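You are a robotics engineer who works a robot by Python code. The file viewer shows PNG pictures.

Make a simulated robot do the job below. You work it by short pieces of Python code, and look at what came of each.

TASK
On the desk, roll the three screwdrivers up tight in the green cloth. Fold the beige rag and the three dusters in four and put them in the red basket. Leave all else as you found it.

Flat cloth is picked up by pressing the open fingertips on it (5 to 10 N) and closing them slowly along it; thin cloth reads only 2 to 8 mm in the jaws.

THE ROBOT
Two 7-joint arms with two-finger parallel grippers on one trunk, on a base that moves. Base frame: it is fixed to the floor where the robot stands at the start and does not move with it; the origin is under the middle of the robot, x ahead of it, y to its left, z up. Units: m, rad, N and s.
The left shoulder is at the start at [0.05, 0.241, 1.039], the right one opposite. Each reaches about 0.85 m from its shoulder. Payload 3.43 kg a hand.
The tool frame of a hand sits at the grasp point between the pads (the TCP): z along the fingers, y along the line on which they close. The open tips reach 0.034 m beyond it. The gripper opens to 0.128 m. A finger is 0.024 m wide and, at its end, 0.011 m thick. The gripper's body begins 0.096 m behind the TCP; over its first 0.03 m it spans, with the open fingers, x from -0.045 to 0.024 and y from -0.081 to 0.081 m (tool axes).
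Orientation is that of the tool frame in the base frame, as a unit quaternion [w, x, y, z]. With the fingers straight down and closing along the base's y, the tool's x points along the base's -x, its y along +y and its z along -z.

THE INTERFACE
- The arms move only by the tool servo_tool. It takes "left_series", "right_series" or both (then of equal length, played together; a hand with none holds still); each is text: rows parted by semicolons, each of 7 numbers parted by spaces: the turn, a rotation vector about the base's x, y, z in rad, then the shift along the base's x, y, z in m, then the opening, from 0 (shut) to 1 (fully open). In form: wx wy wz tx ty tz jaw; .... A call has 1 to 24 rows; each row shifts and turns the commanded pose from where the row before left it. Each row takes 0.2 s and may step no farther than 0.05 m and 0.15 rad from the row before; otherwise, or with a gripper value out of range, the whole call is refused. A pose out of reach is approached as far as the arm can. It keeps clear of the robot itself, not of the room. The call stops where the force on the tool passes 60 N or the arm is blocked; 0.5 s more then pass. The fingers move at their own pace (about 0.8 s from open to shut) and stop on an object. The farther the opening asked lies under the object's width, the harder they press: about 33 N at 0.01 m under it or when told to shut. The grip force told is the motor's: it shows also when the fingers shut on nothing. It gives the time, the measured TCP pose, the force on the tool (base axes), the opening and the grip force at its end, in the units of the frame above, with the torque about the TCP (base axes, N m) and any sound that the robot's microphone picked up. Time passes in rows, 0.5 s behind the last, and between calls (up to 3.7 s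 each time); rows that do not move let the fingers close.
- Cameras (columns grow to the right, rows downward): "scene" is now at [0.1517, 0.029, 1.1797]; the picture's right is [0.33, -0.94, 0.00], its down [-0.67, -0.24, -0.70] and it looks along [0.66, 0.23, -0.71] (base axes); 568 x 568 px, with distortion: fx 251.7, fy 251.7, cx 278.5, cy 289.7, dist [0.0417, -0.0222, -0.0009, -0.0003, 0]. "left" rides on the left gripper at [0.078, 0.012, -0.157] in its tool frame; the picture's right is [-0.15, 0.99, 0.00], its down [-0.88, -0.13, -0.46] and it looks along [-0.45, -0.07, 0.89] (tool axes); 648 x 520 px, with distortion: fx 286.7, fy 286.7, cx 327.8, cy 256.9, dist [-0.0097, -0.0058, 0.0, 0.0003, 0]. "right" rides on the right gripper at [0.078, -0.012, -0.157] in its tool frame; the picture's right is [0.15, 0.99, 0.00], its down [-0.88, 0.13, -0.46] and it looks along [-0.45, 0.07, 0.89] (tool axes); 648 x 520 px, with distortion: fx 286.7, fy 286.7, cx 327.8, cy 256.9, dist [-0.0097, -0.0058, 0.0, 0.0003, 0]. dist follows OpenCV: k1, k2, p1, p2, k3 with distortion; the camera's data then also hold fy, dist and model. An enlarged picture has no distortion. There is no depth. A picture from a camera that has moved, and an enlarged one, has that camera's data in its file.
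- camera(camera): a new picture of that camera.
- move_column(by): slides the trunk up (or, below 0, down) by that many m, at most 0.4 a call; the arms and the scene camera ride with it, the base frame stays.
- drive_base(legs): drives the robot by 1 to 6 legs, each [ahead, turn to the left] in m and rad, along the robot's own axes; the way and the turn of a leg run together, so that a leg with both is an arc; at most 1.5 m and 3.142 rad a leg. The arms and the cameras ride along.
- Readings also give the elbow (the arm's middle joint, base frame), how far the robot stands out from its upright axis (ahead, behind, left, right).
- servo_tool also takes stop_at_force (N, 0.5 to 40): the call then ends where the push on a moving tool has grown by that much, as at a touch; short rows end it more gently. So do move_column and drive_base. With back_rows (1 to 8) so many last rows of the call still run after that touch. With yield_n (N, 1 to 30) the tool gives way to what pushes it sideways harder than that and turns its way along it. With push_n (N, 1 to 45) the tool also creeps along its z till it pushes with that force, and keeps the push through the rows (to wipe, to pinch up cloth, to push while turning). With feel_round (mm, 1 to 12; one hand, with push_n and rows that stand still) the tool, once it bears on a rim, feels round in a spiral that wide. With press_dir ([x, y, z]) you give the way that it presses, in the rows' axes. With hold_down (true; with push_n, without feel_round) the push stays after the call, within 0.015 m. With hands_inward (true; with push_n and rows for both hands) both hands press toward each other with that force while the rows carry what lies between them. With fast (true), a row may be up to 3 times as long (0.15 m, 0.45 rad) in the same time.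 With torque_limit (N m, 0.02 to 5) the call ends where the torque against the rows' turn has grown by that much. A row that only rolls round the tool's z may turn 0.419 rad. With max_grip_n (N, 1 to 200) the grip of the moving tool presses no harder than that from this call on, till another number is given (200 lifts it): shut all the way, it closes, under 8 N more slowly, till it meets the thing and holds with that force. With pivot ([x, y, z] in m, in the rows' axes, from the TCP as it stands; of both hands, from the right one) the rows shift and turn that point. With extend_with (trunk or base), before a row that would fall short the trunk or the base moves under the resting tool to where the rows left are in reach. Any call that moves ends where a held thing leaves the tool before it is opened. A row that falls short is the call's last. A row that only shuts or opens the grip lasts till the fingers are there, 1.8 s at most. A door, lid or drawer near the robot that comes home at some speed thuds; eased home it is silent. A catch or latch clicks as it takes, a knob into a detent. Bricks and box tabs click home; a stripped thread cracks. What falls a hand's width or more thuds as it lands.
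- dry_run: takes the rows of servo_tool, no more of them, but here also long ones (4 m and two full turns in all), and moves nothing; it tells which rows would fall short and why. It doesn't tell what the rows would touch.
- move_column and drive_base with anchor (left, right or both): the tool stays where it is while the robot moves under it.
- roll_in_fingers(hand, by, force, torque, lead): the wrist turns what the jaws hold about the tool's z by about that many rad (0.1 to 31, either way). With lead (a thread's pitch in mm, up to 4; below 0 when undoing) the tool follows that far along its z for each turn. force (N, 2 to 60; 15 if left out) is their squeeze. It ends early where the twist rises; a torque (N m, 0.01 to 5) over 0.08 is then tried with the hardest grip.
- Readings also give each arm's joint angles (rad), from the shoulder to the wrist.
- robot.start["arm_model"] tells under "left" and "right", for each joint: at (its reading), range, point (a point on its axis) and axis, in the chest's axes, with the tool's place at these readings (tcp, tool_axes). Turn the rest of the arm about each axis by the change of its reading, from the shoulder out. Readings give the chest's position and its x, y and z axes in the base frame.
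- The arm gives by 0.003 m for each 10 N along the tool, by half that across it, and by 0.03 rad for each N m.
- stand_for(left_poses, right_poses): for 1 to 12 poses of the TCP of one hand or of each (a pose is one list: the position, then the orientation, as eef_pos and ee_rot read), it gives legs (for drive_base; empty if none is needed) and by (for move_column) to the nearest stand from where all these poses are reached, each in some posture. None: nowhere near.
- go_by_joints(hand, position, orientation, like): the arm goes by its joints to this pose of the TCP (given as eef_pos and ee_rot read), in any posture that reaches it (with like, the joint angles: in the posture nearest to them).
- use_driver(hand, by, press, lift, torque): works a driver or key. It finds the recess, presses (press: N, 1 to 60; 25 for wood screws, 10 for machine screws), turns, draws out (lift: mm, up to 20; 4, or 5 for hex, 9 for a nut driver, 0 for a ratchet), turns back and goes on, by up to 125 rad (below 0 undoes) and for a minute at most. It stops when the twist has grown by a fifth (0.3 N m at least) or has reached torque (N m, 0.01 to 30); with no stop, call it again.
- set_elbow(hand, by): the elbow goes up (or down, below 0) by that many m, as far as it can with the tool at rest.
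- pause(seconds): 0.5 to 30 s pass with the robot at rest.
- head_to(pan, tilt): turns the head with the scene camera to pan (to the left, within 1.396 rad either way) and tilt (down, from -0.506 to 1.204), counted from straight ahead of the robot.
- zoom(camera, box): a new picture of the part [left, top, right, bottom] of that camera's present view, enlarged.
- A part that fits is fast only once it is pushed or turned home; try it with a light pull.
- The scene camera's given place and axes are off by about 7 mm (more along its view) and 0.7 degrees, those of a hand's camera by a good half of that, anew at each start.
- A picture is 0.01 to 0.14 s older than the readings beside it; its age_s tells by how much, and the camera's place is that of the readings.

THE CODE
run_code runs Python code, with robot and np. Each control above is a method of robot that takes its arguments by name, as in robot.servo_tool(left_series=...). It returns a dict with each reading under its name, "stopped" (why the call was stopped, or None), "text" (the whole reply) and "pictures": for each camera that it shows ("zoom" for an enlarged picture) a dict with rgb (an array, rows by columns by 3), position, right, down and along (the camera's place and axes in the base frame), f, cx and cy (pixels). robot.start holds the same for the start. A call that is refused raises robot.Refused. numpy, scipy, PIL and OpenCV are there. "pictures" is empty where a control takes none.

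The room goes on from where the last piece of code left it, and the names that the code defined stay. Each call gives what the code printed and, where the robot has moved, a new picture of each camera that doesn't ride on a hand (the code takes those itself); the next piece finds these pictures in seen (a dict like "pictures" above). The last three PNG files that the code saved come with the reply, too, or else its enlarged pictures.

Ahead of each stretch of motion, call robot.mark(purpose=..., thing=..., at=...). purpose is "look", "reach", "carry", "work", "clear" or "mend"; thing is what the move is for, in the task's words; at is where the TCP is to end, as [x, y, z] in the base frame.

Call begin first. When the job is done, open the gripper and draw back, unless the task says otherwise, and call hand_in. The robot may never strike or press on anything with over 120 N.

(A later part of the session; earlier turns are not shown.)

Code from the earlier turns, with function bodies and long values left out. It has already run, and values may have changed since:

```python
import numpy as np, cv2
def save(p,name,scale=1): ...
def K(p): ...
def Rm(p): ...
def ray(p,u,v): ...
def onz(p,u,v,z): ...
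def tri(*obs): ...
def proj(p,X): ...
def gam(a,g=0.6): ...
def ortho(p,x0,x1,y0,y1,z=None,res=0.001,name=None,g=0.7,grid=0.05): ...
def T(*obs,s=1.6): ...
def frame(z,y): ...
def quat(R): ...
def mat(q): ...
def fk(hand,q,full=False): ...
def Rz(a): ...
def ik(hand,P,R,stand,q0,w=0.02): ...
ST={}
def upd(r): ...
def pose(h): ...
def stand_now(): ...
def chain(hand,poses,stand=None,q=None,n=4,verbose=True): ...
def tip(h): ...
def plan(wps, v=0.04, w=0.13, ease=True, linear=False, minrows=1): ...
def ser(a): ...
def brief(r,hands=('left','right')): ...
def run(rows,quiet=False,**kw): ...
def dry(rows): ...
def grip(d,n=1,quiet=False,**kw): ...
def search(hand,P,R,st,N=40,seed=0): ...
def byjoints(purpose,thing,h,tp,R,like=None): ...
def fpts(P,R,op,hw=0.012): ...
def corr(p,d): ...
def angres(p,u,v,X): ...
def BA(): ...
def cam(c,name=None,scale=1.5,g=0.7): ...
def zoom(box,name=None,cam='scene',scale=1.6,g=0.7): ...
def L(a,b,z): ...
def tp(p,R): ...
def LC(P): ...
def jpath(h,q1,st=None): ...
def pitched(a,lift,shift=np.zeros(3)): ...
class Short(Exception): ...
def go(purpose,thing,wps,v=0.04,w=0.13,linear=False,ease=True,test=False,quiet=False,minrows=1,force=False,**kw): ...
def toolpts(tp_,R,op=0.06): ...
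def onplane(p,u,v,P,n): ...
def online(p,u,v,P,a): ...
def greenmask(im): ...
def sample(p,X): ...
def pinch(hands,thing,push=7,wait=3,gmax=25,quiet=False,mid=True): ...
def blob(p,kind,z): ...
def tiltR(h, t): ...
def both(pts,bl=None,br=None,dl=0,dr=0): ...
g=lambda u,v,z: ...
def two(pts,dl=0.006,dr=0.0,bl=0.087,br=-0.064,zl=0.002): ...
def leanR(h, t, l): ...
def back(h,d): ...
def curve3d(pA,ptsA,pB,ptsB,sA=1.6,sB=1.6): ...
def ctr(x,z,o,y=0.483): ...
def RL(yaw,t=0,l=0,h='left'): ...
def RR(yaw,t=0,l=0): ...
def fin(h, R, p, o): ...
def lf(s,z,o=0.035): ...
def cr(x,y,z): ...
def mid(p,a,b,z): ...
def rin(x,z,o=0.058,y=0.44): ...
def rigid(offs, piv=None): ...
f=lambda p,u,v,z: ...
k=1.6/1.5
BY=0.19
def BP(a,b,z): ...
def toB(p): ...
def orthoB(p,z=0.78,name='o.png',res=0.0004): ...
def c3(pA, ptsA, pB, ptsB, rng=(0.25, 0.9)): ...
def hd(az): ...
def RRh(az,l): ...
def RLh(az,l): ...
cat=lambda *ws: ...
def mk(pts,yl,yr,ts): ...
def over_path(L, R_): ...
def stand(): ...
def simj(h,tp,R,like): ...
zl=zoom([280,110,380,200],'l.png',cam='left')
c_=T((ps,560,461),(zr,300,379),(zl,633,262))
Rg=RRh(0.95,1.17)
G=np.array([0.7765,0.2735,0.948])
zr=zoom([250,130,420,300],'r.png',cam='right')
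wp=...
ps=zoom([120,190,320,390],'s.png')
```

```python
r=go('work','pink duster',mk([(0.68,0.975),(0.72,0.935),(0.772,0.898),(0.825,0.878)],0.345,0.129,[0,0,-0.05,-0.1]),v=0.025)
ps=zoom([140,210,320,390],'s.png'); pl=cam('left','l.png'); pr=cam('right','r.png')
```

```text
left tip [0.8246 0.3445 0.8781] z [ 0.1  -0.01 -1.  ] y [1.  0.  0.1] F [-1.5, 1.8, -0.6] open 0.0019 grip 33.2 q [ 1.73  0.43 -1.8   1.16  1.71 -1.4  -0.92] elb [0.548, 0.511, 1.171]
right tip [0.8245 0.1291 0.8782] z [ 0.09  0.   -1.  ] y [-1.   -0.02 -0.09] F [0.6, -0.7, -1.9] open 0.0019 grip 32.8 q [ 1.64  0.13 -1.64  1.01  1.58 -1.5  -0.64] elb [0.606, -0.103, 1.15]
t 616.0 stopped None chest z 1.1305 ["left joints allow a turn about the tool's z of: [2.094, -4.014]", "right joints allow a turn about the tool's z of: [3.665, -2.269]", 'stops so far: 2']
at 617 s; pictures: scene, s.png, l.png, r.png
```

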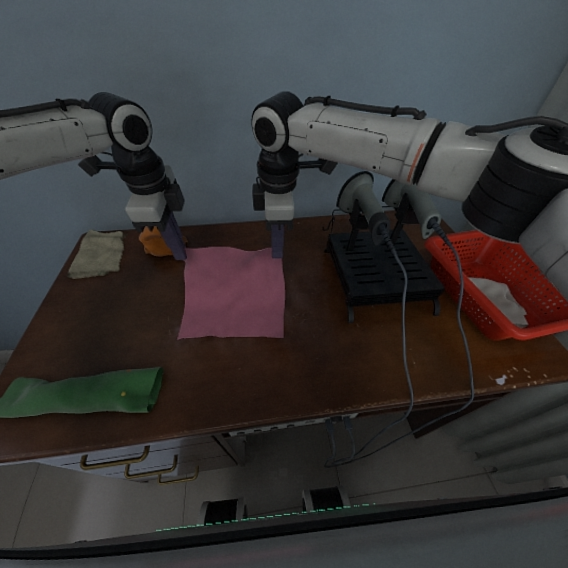

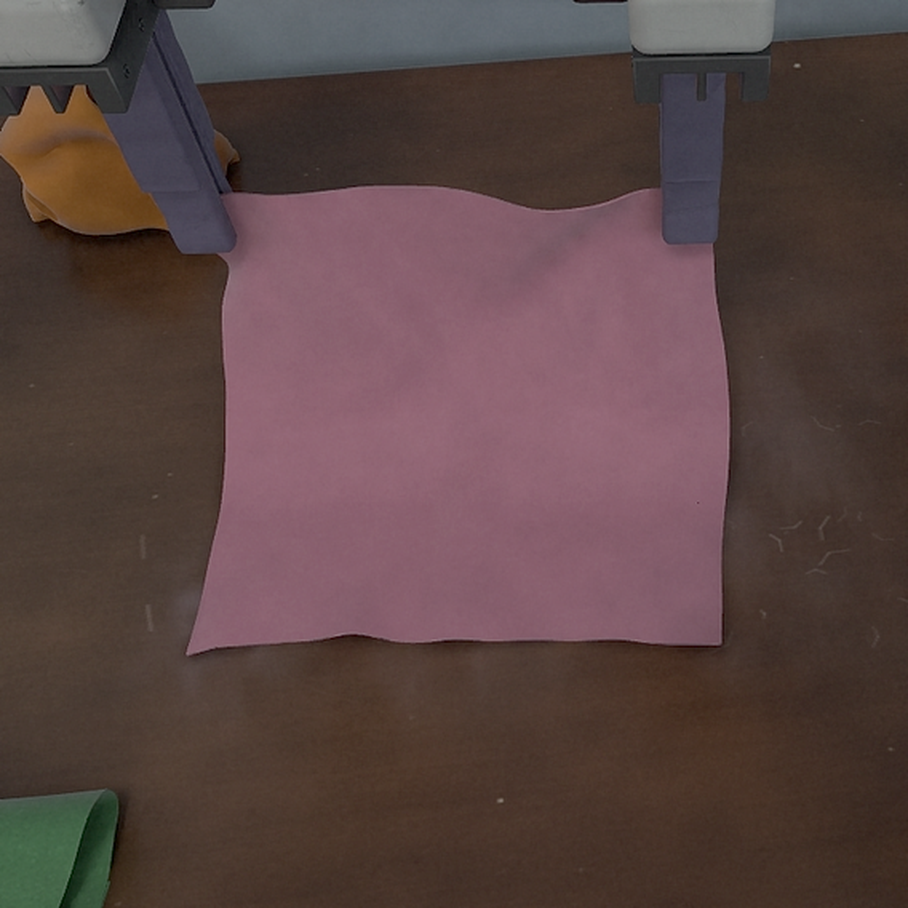

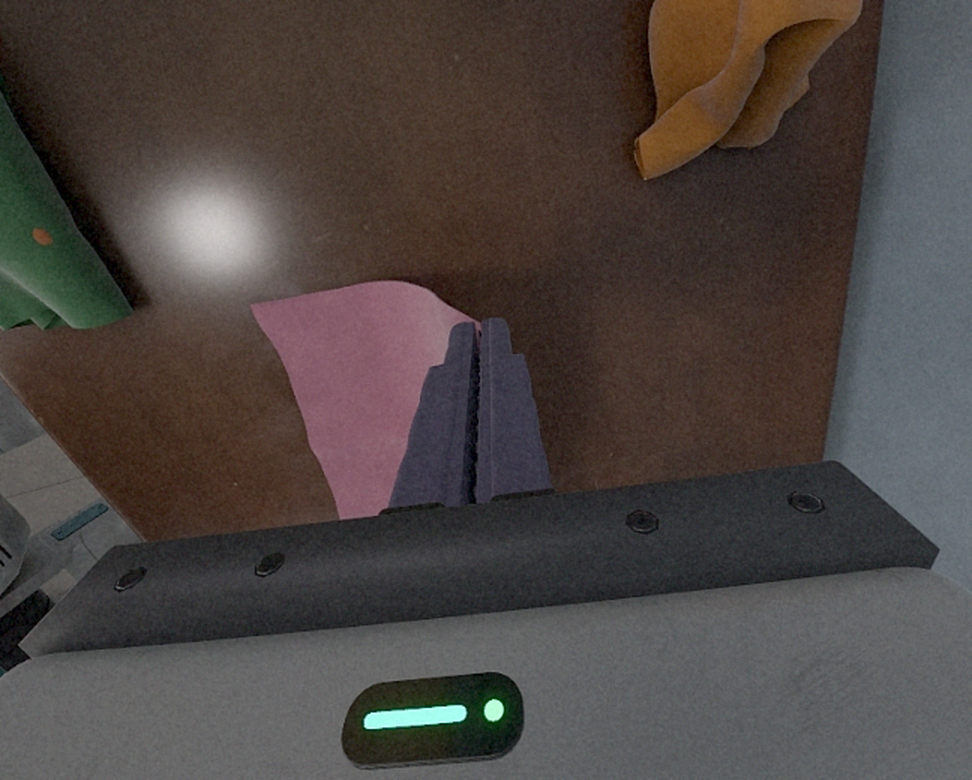

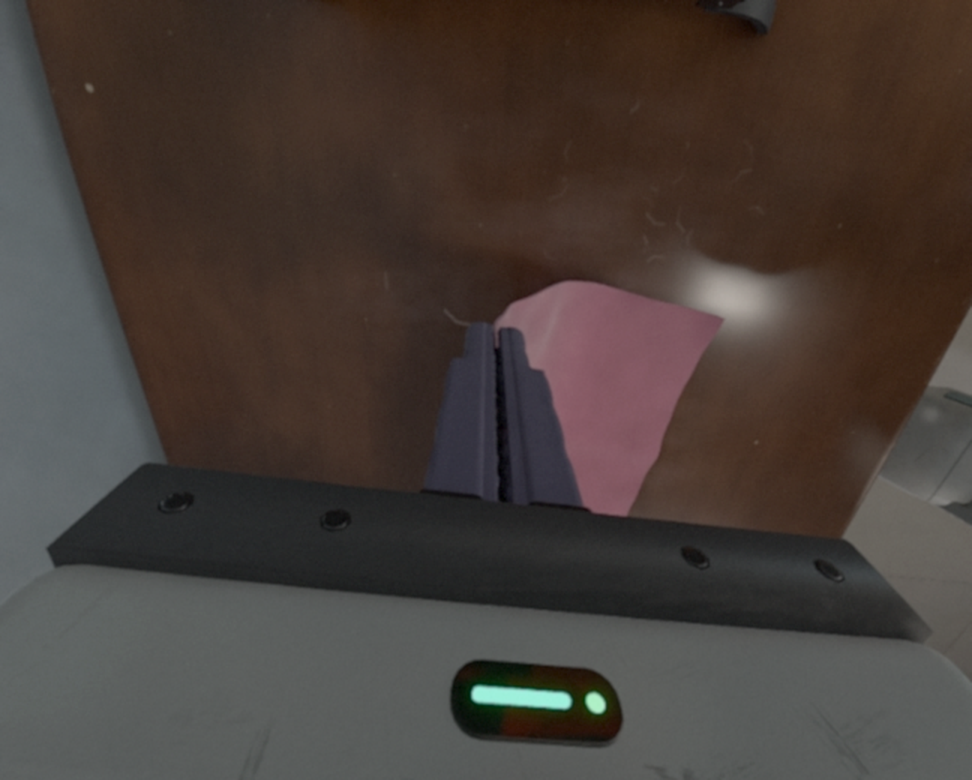

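```python
Bq=T((ps,187,656),(pl,250*k,305*k)); Cq=T((ps,721,645),(pr,724*k,319*k)); print(Bq,Cq)
B_=Bq[0]; C_=Cq[0]; ym=(B_[1]+C_[1])/2+0.002
def fold_over(thing,xl,xr,ym,half,zend=0.779):
    p=over_path((xl,ym+half),(xr,ym-half))
    for h in p: p[h][-1]=([p[h][-1][0][0],p[h][-1][0][1],zend],p[h][-1][1],None)
    return go('work',thing,p,v=0.02)
def let_go(thing):
    robot.mark(purpose='clear',thing=thing,at=[float(x) for x in pose('left')[0]])
    grip({'left':0.025,'right':0.025},max_grip_n=200,quiet=True)
    L,R_=tip('left'),tip('right')
    return go('clear',thing,{'left':[(L+[-0.027,0,0.03],RL(0,-0.5,0),None),([0.70,0.41,0.88],RL(0,-0.1,0.3),0.03)],
       'right':[(R_+[-0.027,0,0.03],RR(0.05,-0.5,0),None),([0.69,0.15,0.885],RR(0.6,-0.1,0.05),0.05)]},v=0.03)
r=fold_over('pink duster',B_[0]+0.027,C_[0]+0.026,ym,0.1095)
r=let_go('pink duster')
ps=zoom([150,240,310,400],'s.png'); pl=cam('left','l.png'); pr=cam('right','r.png')
```

```text
(array([0.6746, 0.3578, 0.762 ]), [0.0005, 0.0005]) (array([0.6708, 0.1197, 0.7648]), [0.0004, 0.0004])
left tip [0.7013 0.3507 0.7793] z [ 0.55  0.   -0.84] y [ 0.84 -0.    0.55] F [1.1, 0.9, -0.4] open 0.0019 grip 33.3 q [ 1.59  0.84 -2.07  2.19  0.65 -1.12  0.04] elb [0.475, 0.613, 1.127]
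right tip [0.6971 0.1307 0.779 ] z [ 0.55 -0.01 -0.84] y [-0.84 -0.   -0.55] F [0.9, -1.1, 0.0] open 0.0019 grip 33.4 q [ 1.54  0.26 -1.98  1.99  0.8  -1.41  0.41] elb [0.603, -0.142, 1.115]
t 619.1 stopped None chest z 1.1325 ["left joints allow a turn about the tool's z of: [3.316, -4.363]", "right joints allow a turn about the tool's z of: [3.84, -3.316]", 'stops so far: 2']
left tip [0.7007 0.4101 0.8804] z [ 0.1  -0.3  -0.95] y [0.99 0.03 0.1 ] F [0.2, 0.3, -0.1] open 0.0279 grip 0.1 q [ 1.83  1.04 -1.89  1.76  1.88 -1.2  -0.98] elb [0.42, 0.65, 1.169]
right tip [0.6899 0.1506 0.8847] z [ 0.06  0.1  -0.99] y [-0.82 -0.56 -0.11] F [-1.0, -1.5, -1.5] open 0.0483 grip 0.0 q [ 1.71  0.34 -1.67  1.67  1.66 -1.4  -0.79] elb [0.596, -0.166, 1.17]
t 621.9 stopped None chest z 1.1302 ["left joints allow a turn about the tool's z of: [1.92, -4.189]", "right joints allow a turn about the tool's z of: [3.84, -2.094]", 'stops so far: 2']
at 622 s; pictures: scene, s.png, l.png, r.png
```

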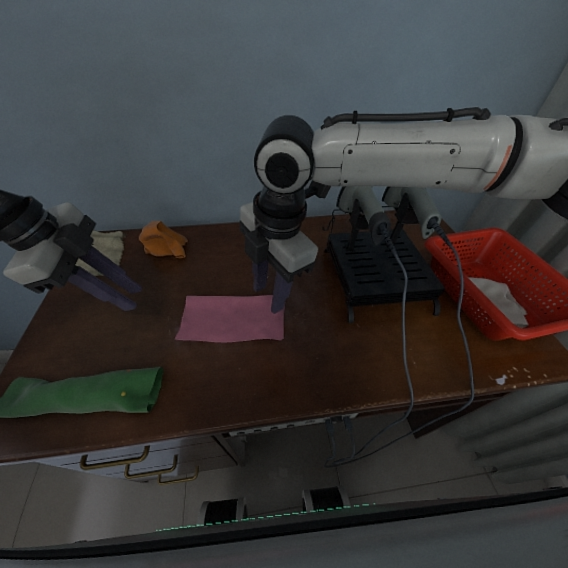

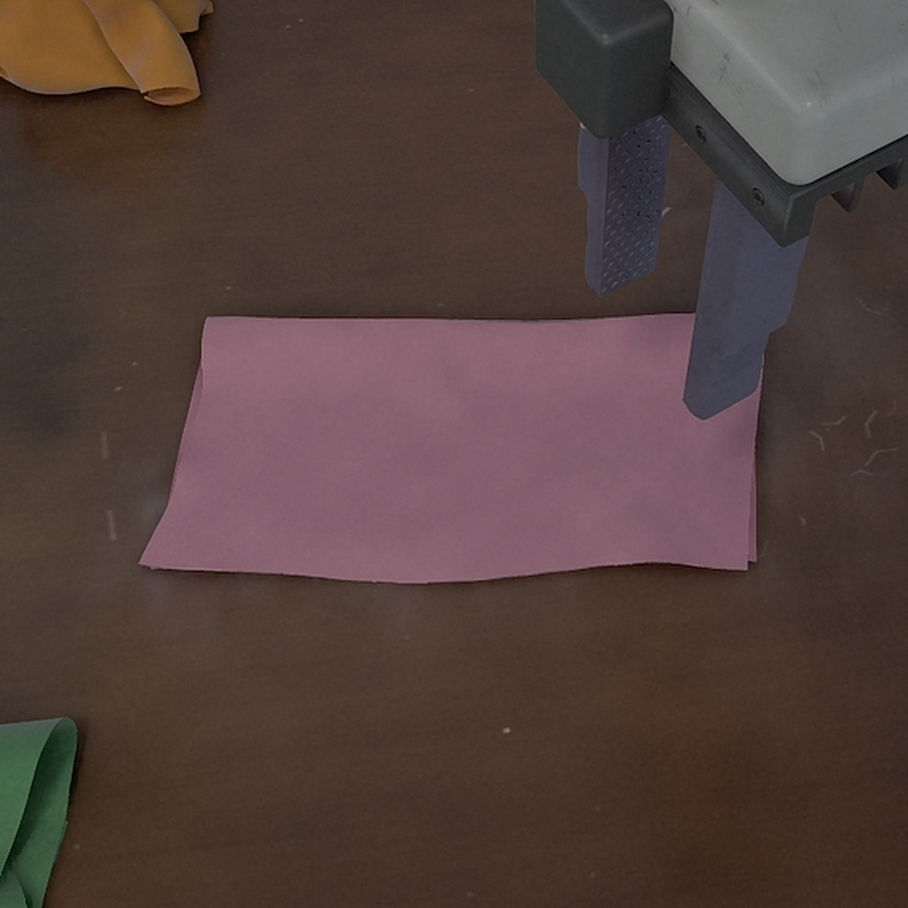

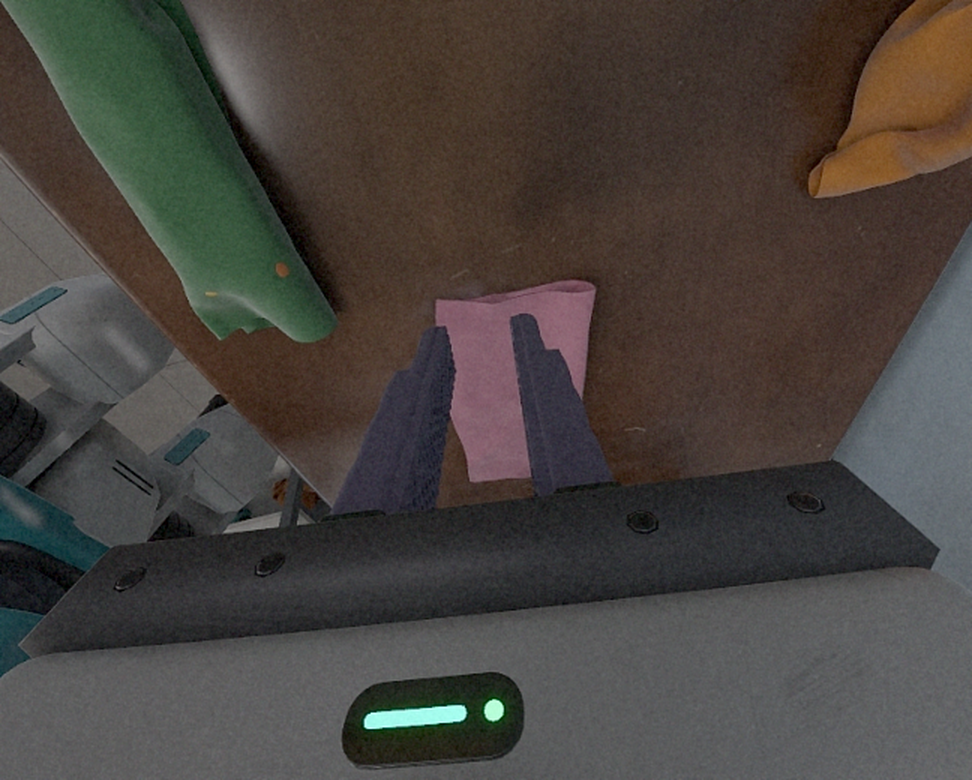

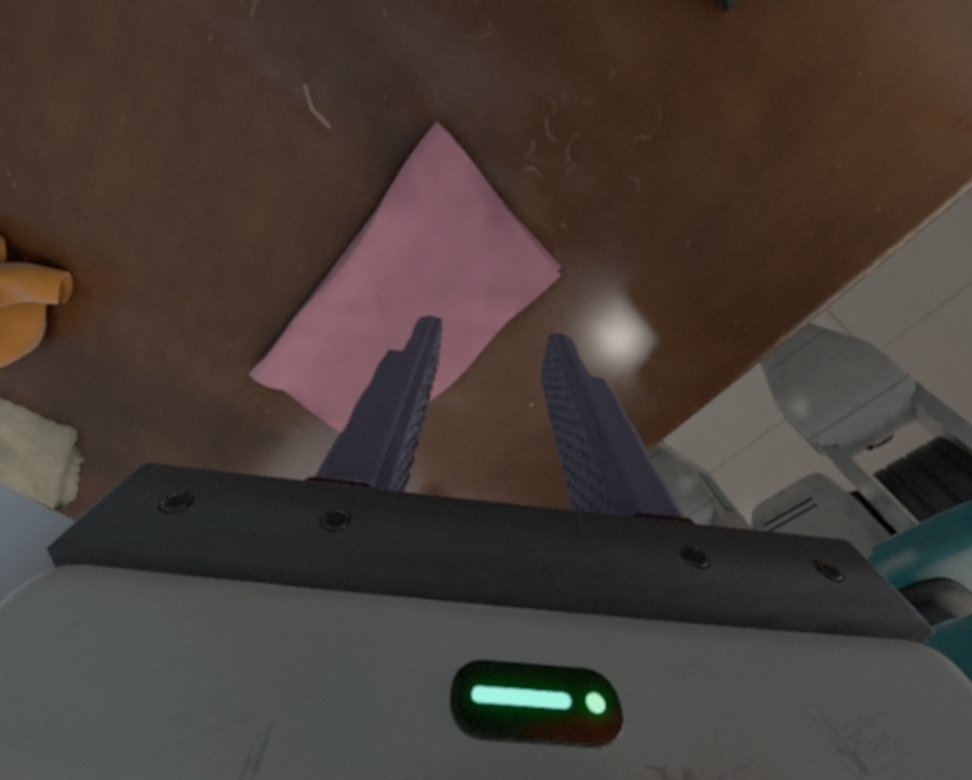

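```python
L_=[f(ps,186,430,0.763),f(ps,181,465,0.763)]; R_=[f(ps,755,440,0.763),f(ps,756,470,0.763)]; print(L_,R_,f(ps,450,320,0.767),f(ps,430,582,0.764))
yc=(L_[0][1]+R_[0][1])/2
wp={'right':[([0.725,0.215,0.84],RR(1.25,0,0),0.07),([0.734,yc-0.001,0.80],RR(np.pi/2,0,0),0.074),([0.734,yc-0.001,0.766],None,None)],'left':[([0.71,0.425,0.89],RL(0.1,-0.1,0.33),0.03),([0.73,0.44,0.90],RL(0.2,-0.1,0.35),0.035),([0.74,0.45,0.90],None,None)]}
r=go('reach','pink duster',wp,v=[0.03,0.03,0.015],w=0.14,quiet=True)
r=pinch(['right'],'pink duster',push=8.5,wait=2,gmax=12)
grip({'right':0},max_grip_n=200)
ps=zoom([170,250,300,380],'s.png'); zr=zoom([200,120,460,330],'r.png',cam='right')
```

```text
[array([0.7396, 0.3589, 0.763 ]), array([0.7219, 0.3573, 0.763 ])] [array([0.7271, 0.1173, 0.763 ]), array([0.712 , 0.1176, 0.763 ])] [0.7932 0.2514 0.767 ] [0.6635 0.2479 0.764 ]
right tip [0.7344 0.2368 0.7621] z [ 0.01 -0.   -1.  ] y [-0.01 -1.   -0.  ] F [1.1, -1.6, 10.7] open 0.0139 grip 9.1 q [ 1.46 -0.13 -1.75  0.95  1.58 -1.37 -1.99] elb [0.594, -0.022, 1.091]
t 631.0 stopped None chest z 1.1284 ["right joints allow a turn about the tool's z of: [4.887, -0.873]", 'stops so far: 2']
right tip [0.735  0.2366 0.7622] z [ 0.01 -0.   -1.  ] y [-0. -1.  0.] F [1.0, -1.9, 10.1] open 0.0036 grip 14.0 q [ 1.46 -0.13 -1.75  0.95  1.58 -1.37 -2.  ] elb [0.594, -0.022, 1.091]
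t 631.9 stopped None chest z 1.1283 ["right joints allow a turn about the tool's z of: [4.887, -0.873]", 'stops so far: 2']
at 632 s; pictures: scene, s.png, r.png
```

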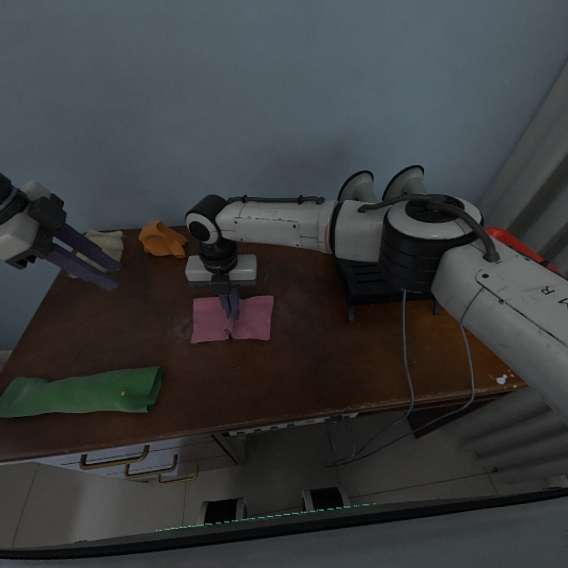

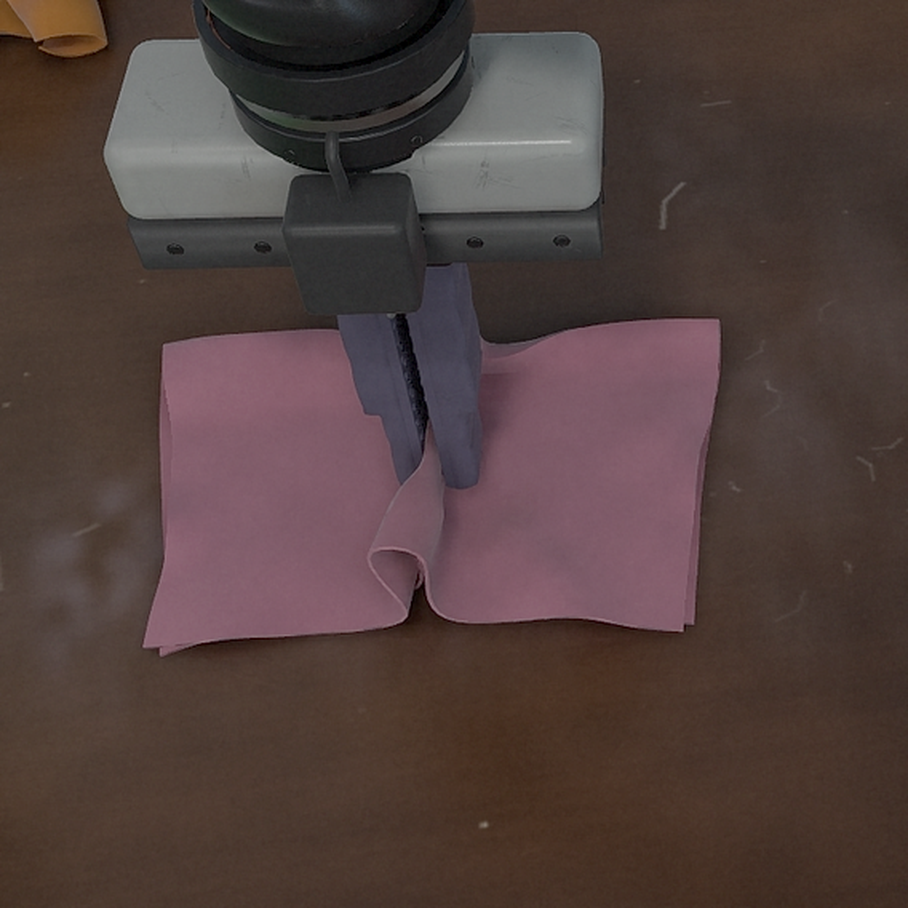

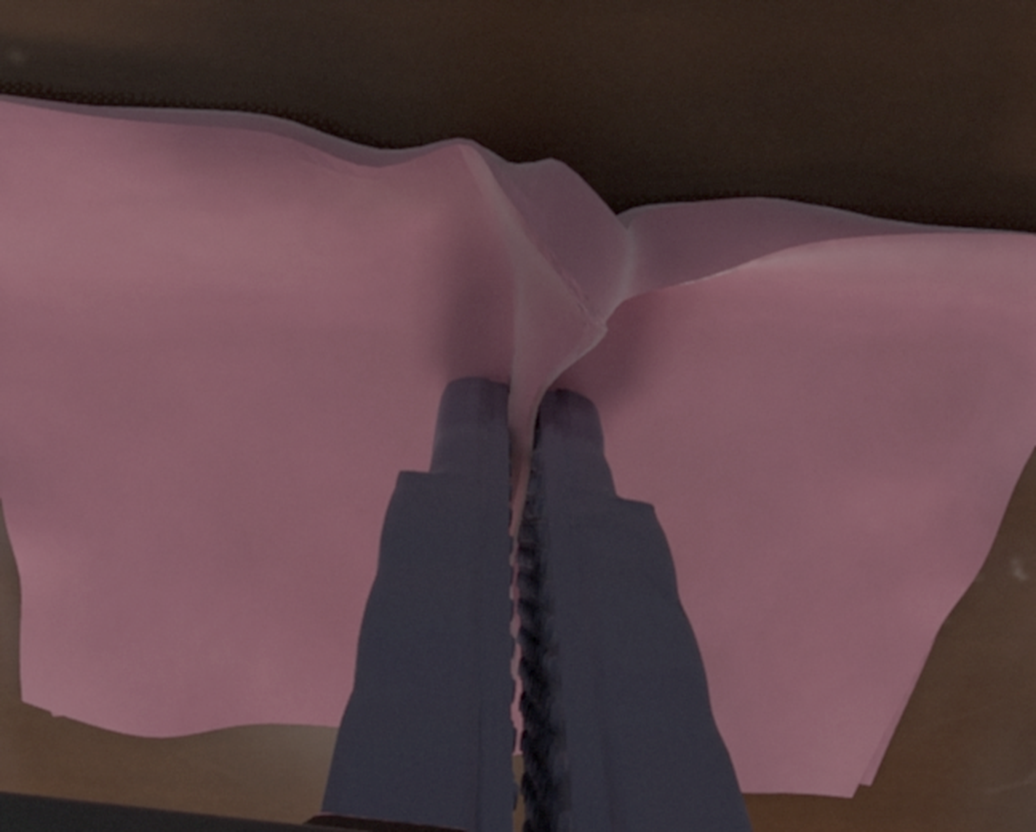

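```python
grip({'right':0},quiet=True)
r=go('work','pink duster',{'right':[([0.735,0.2366,0.785],None,None),([0.733,0.236,0.83],None,None)]},v=[0.01,0.02])
ps=zoom([180,250,290,360],'s.png'); zr=zoom([220,100,460,300],'r.png',cam='right')
```

```text
right tip [0.7314 0.236  0.8254] z [ 0.  0. -1.] y [ 0. -1.  0.] F [2.0, -0.7, -2.2] open 0.0036 grip 14.7 q [ 1.56 -0.1  -1.67  1.03  1.61 -1.48 -1.96] elb [0.599, -0.033, 1.122]
t 634.1 stopped None chest z 1.1283 ["right joints allow a turn about the tool's z of: [4.887, -1.047]", 'stops so far: 2']
at 634 s; pictures: scene, s.png, r.png
```

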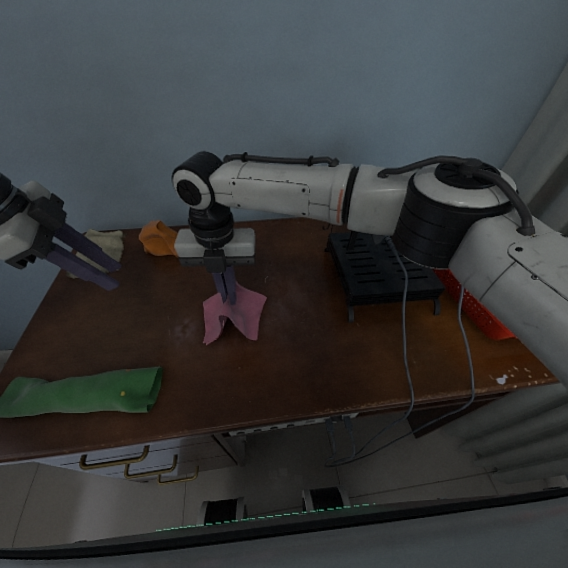

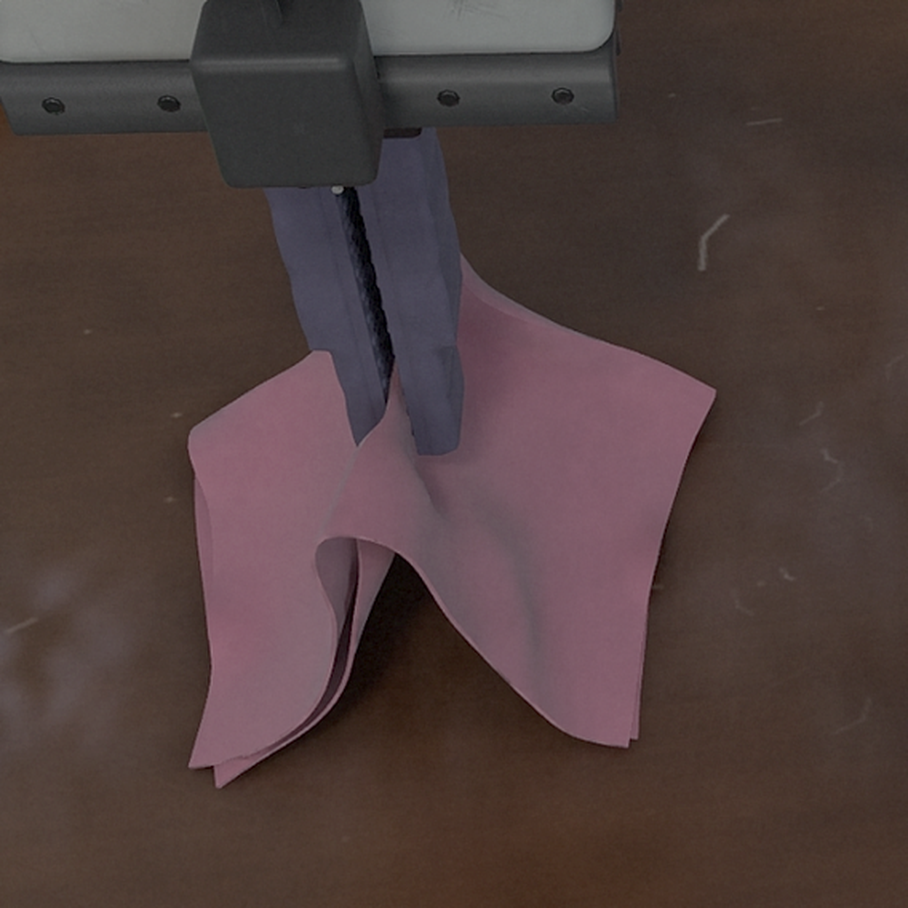

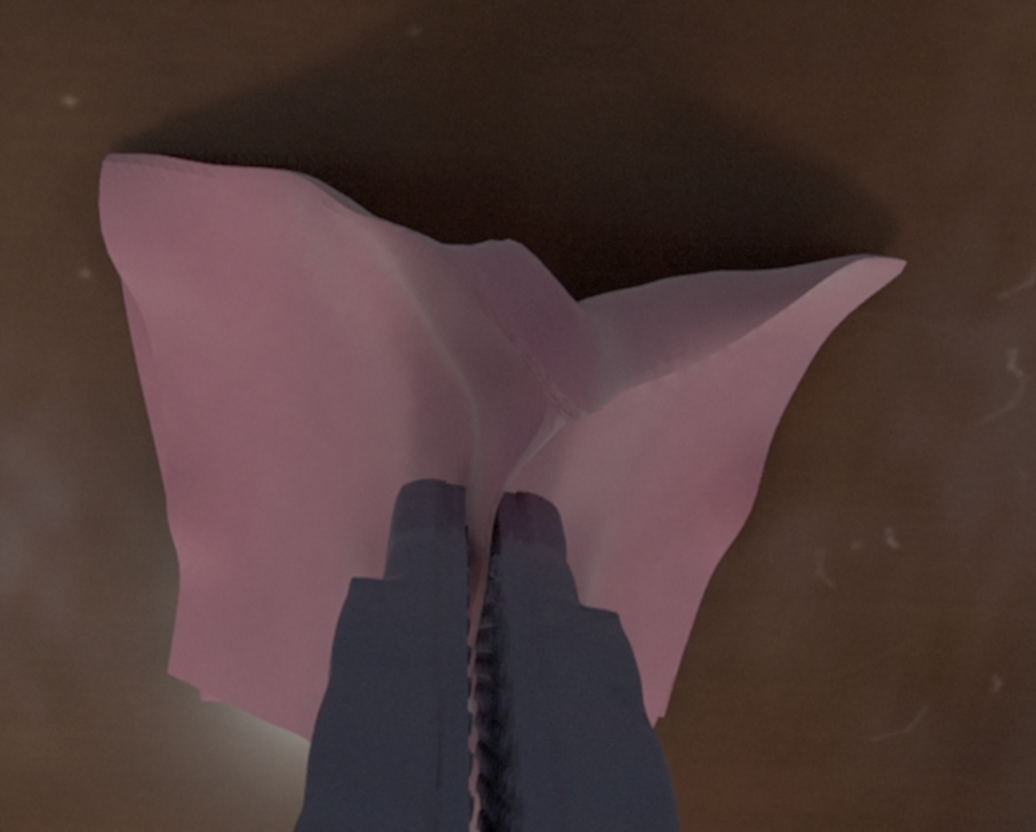

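```python
r=go('work','pink duster',{'right':[([0.72,0.228,0.91],RR(1.45,0,0),None)]},v=0.03)
ps=zoom([180,240,290,350],'s.png'); zr=zoom([220,100,460,300],'r.png',cam='right'); pl=cam('left','l.png')
```

```text
right tip [0.7201 0.2281 0.9099] z [ 0.  0. -1.] y [-0.13 -0.99 -0.  ] F [0.7, 0.0, -2.1] open 0.0036 grip 13.9 q [ 1.72 -0.05 -1.61  1.12  1.72 -1.59 -1.8 ] elb [0.599, -0.048, 1.17]
t 635.5 stopped None chest z 1.1262 ["right joints allow a turn about the tool's z of: [4.887, -1.047]", 'stops so far: 2']
at 637 s; pictures: scene, s.png, r.png, l.png
```

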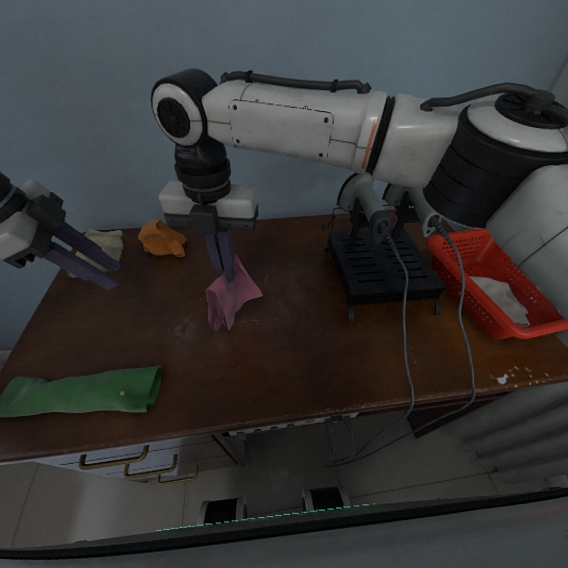

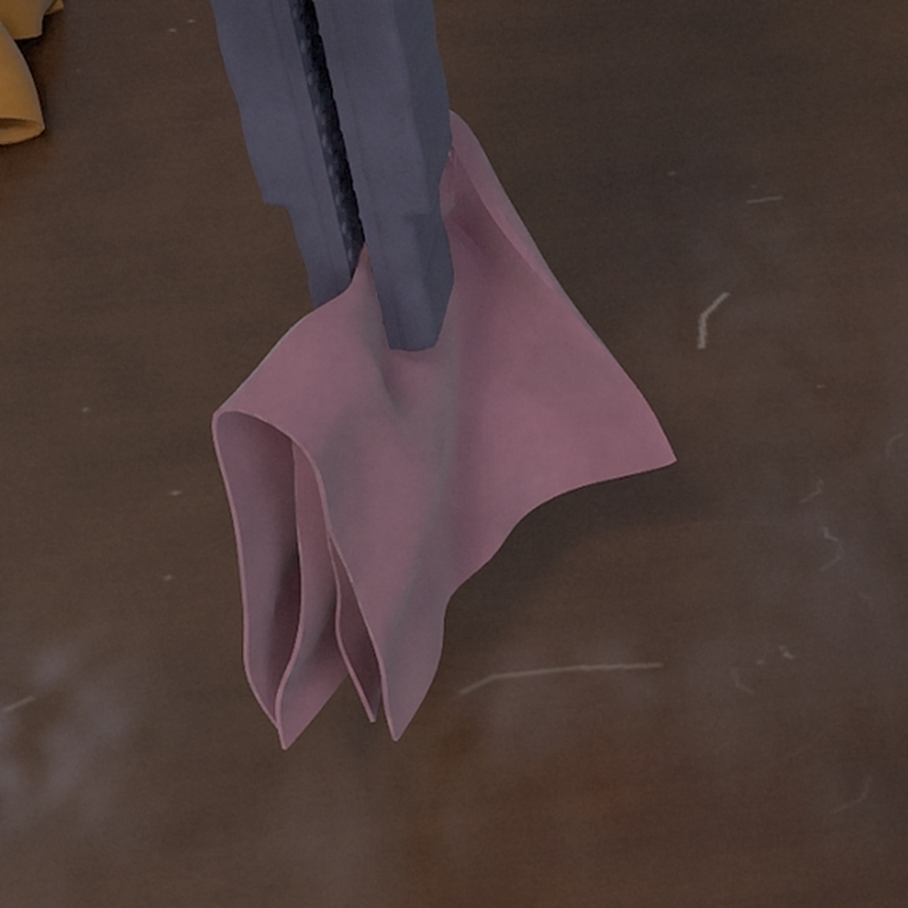

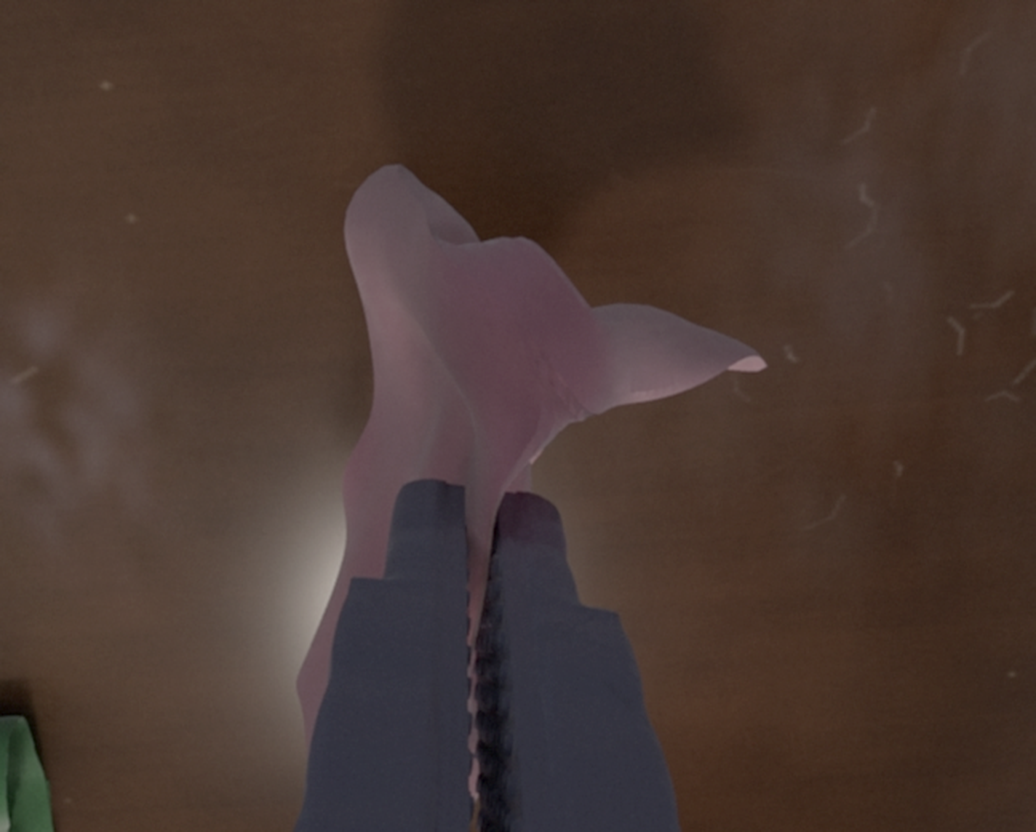

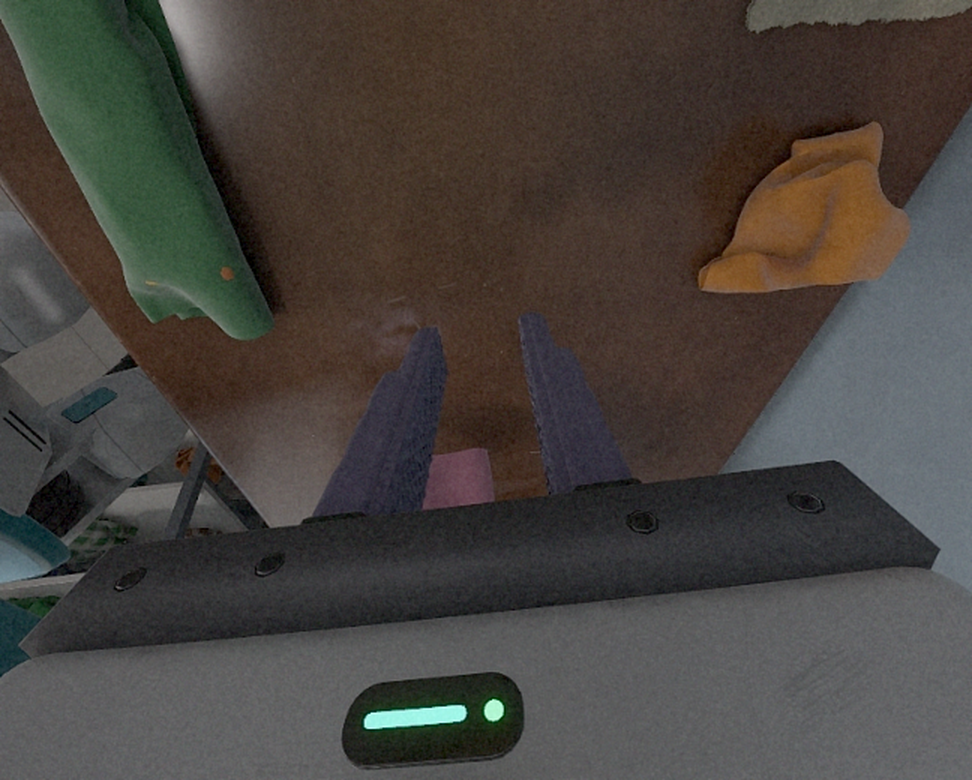

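```python
def to_basket(thing,a0,z0,b=-0.006):
    wp={'right':[([0.66,0.14,1.02],RR(1.1,0,0),None),([0.62,-0.05,1.075],RR(0.6,0,0),None),([0.63,-0.27,1.07],RR(0.25,-0.03,0),None),([0.69,-0.39,1.01],RR(BY,0,0),None),(BP(a0,b,z0),RR(BY,0.03,0),None)]}
    return go('carry',thing,wp,v=0.04)
r=to_basket('pink duster',-0.02,0.91)
pr=cam('right','r.png'); pb=zoom([430,200,568,348],'b.png')
```

```text
right tip [ 0.7598 -0.4111  0.9095] z [-0.04  0.   -1.  ] y [-0.98 -0.19  0.03] F [0.6, -0.4, -1.1] open 0.0036 grip 13.9 q [ 1.9   1.04 -2.    0.87  1.78 -1.6  -1.91] elb [0.476, -0.348, 1.176]
t 641.8 stopped None chest z 1.1281 ["right joints allow a turn about the tool's z of: [4.887, -1.047]", 'stops so far: 2']
at 642 s; pictures: scene, r.png, b.png
```

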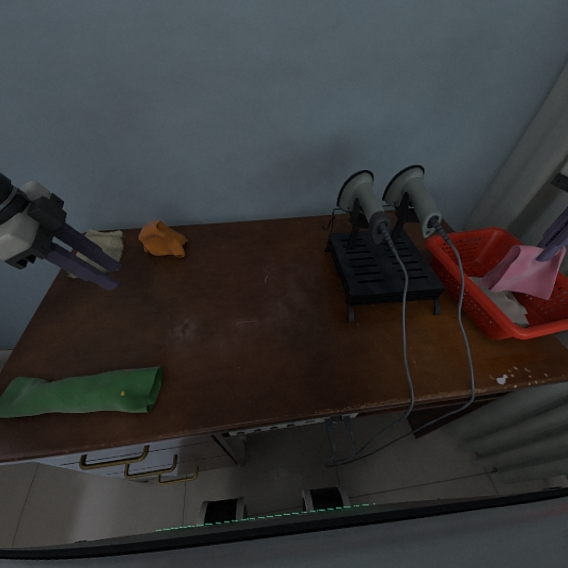

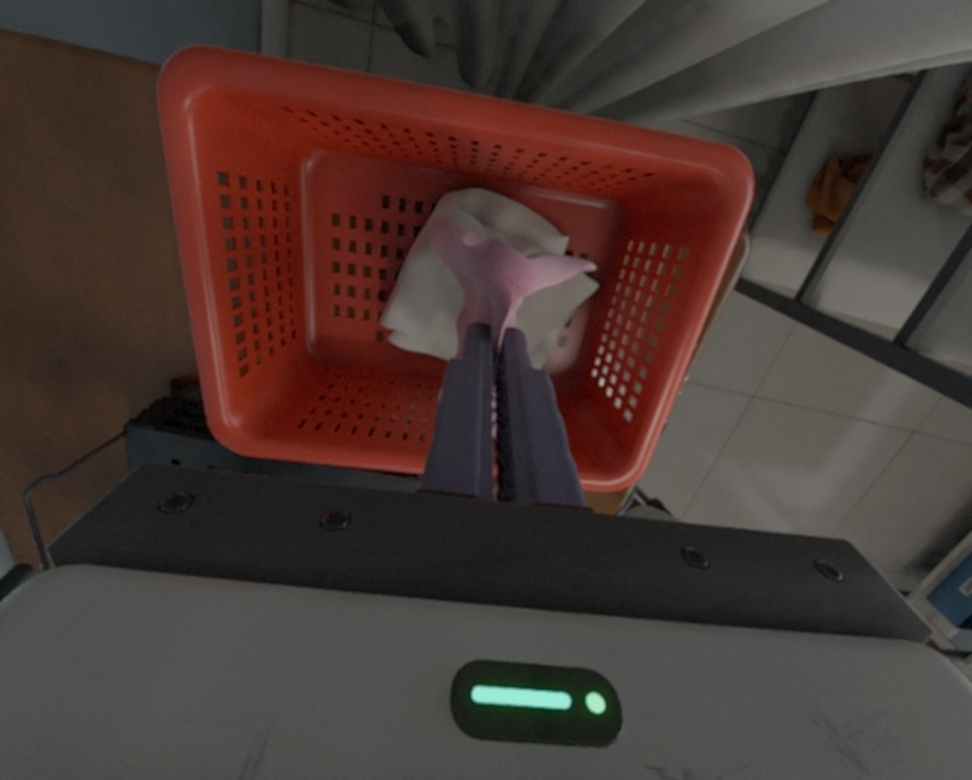

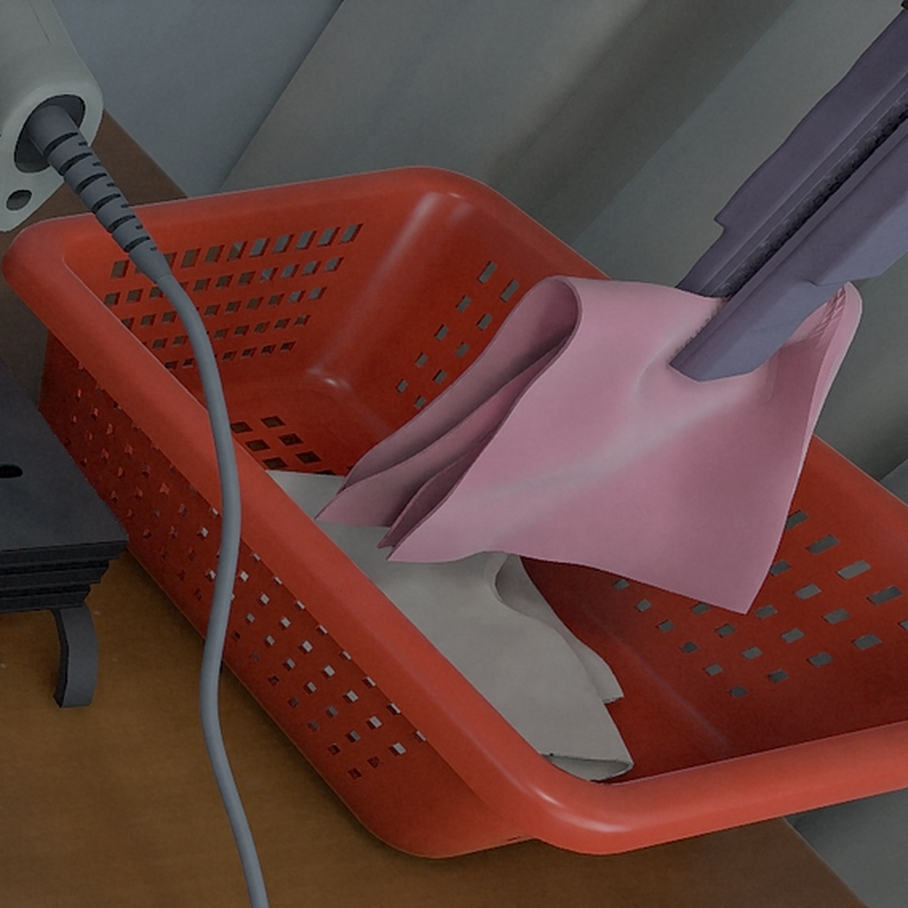

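```python
b0=-0.006
wp={'right':[(BP(-0.018,b0,0.878),RR(BY,0.06,0),None),(BP(0.018,b0,0.858),RR(BY,0.03,0),None),(BP(0.05,b0,0.832),RR(BY,-0.06,0),None),(BP(0.075,b0,0.81),RR(BY,-0.14,0),None)]}
if go('carry','pink duster',wp,v=0.015,test=True): r=go('carry','pink duster',wp,v=0.015)
zr=zoom([250,80,520,330],'r.png',cam='right'); pb=zoom([430,200,568,348],'b.png')
```

```text
12 rows every row is in reach
right tip [ 0.8532 -0.3924  0.8093] z [ 0.14  0.02 -0.99] y [-0.97 -0.19 -0.14] F [-0.3, -0.2, -0.4] open 0.0036 grip 14.0 q [ 1.56  0.8  -1.9   0.48  1.93 -1.28 -2.06] elb [0.537, -0.295, 1.119]
t 645.5 stopped None chest z 1.1283 ["right joints allow a turn about the tool's z of: [5.061, -0.873]", 'stops so far: 2']
at 646 s; pictures: scene, r.png, b.png
```

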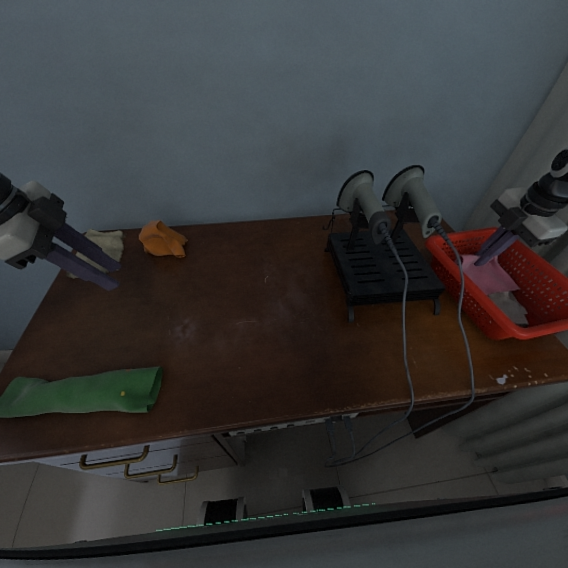

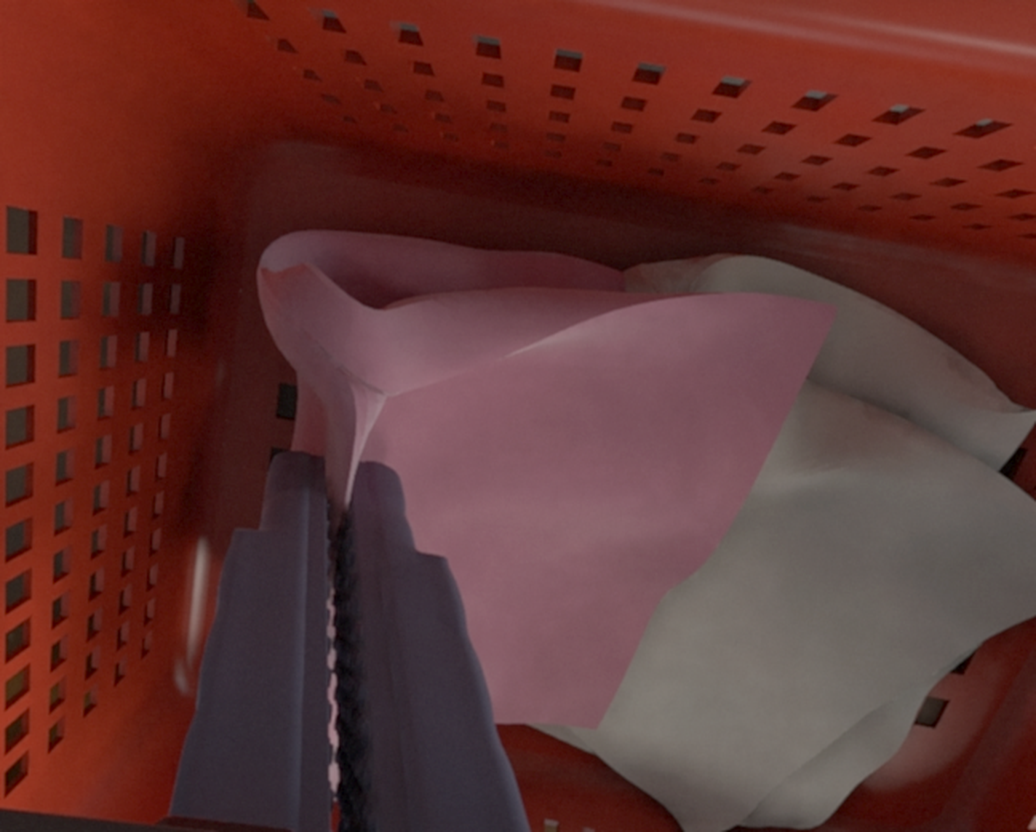

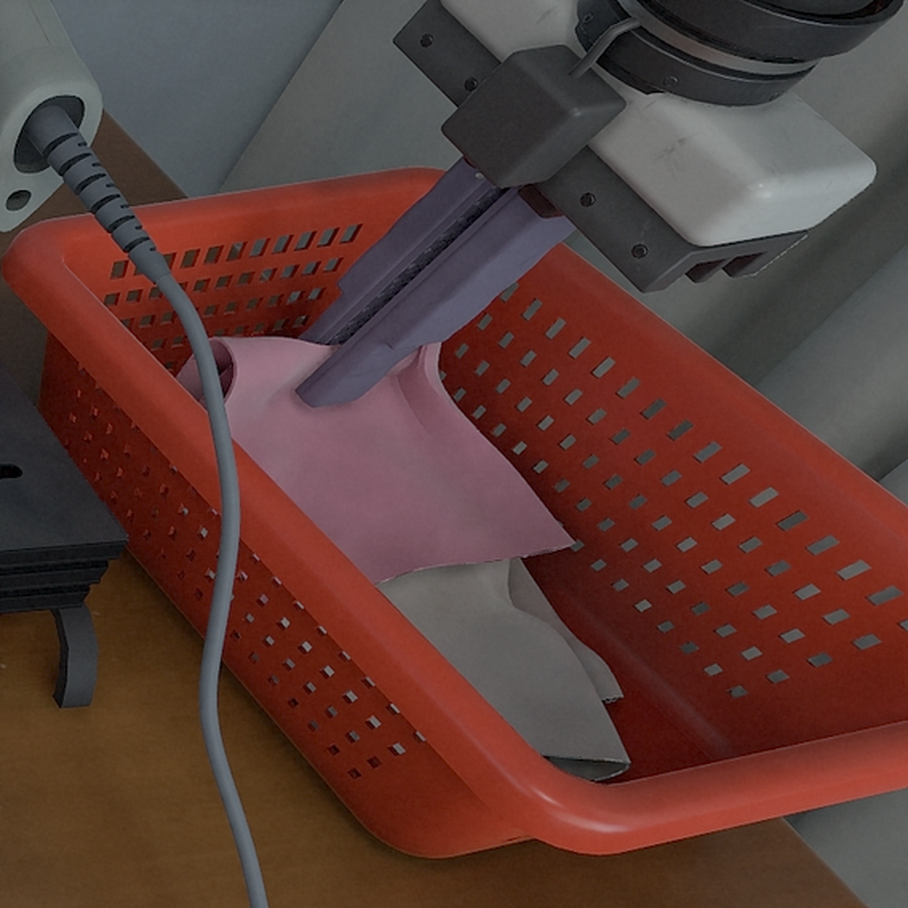

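```python
r=go('carry','pink duster',{'right':[(BP(0.088,b0,0.798),RR(BY,-0.18,0),None)]},v=0.01,quiet=True)
robot.mark(purpose='clear',thing='pink duster',at=[float(x) for x in pose('right')[0]])
grip({'right':0.02},max_grip_n=200,quiet=True)
r=go('clear','pink duster',{'right':[(BP(0.10,b0,0.812),RR(BY,-0.24,0),None),(BP(0.098,b0+0.005,0.85),RR(BY,-0.25,0),None),(BP(0.07,0.02,0.895),RR(BY,-0.2,0),0.04)]},v=0.025)
pr=cam('right'); zr=zoom([260,80,520,300],'r.png',cam='right'); pb=zoom([430,210,548,328],'b.png'); orthoB(pr,z=0.79)
```

```text
right tip [ 0.8433 -0.3685  0.8953] z [ 0.2   0.04 -0.98] y [-0.96 -0.18 -0.2 ] F [1.8, -0.7, -1.7] open 0.0405 grip 0.1 q [ 1.82  0.99 -1.95  0.88  1.84 -1.34 -1.85] elb [0.492, -0.337, 1.167]
t 649.7 stopped None chest z 1.1282 ["right joints allow a turn about the tool's z of: [4.887, -1.047]", 'stops so far: 2']
at 650 s; pictures: scene, r.png, b.png, o.png
```

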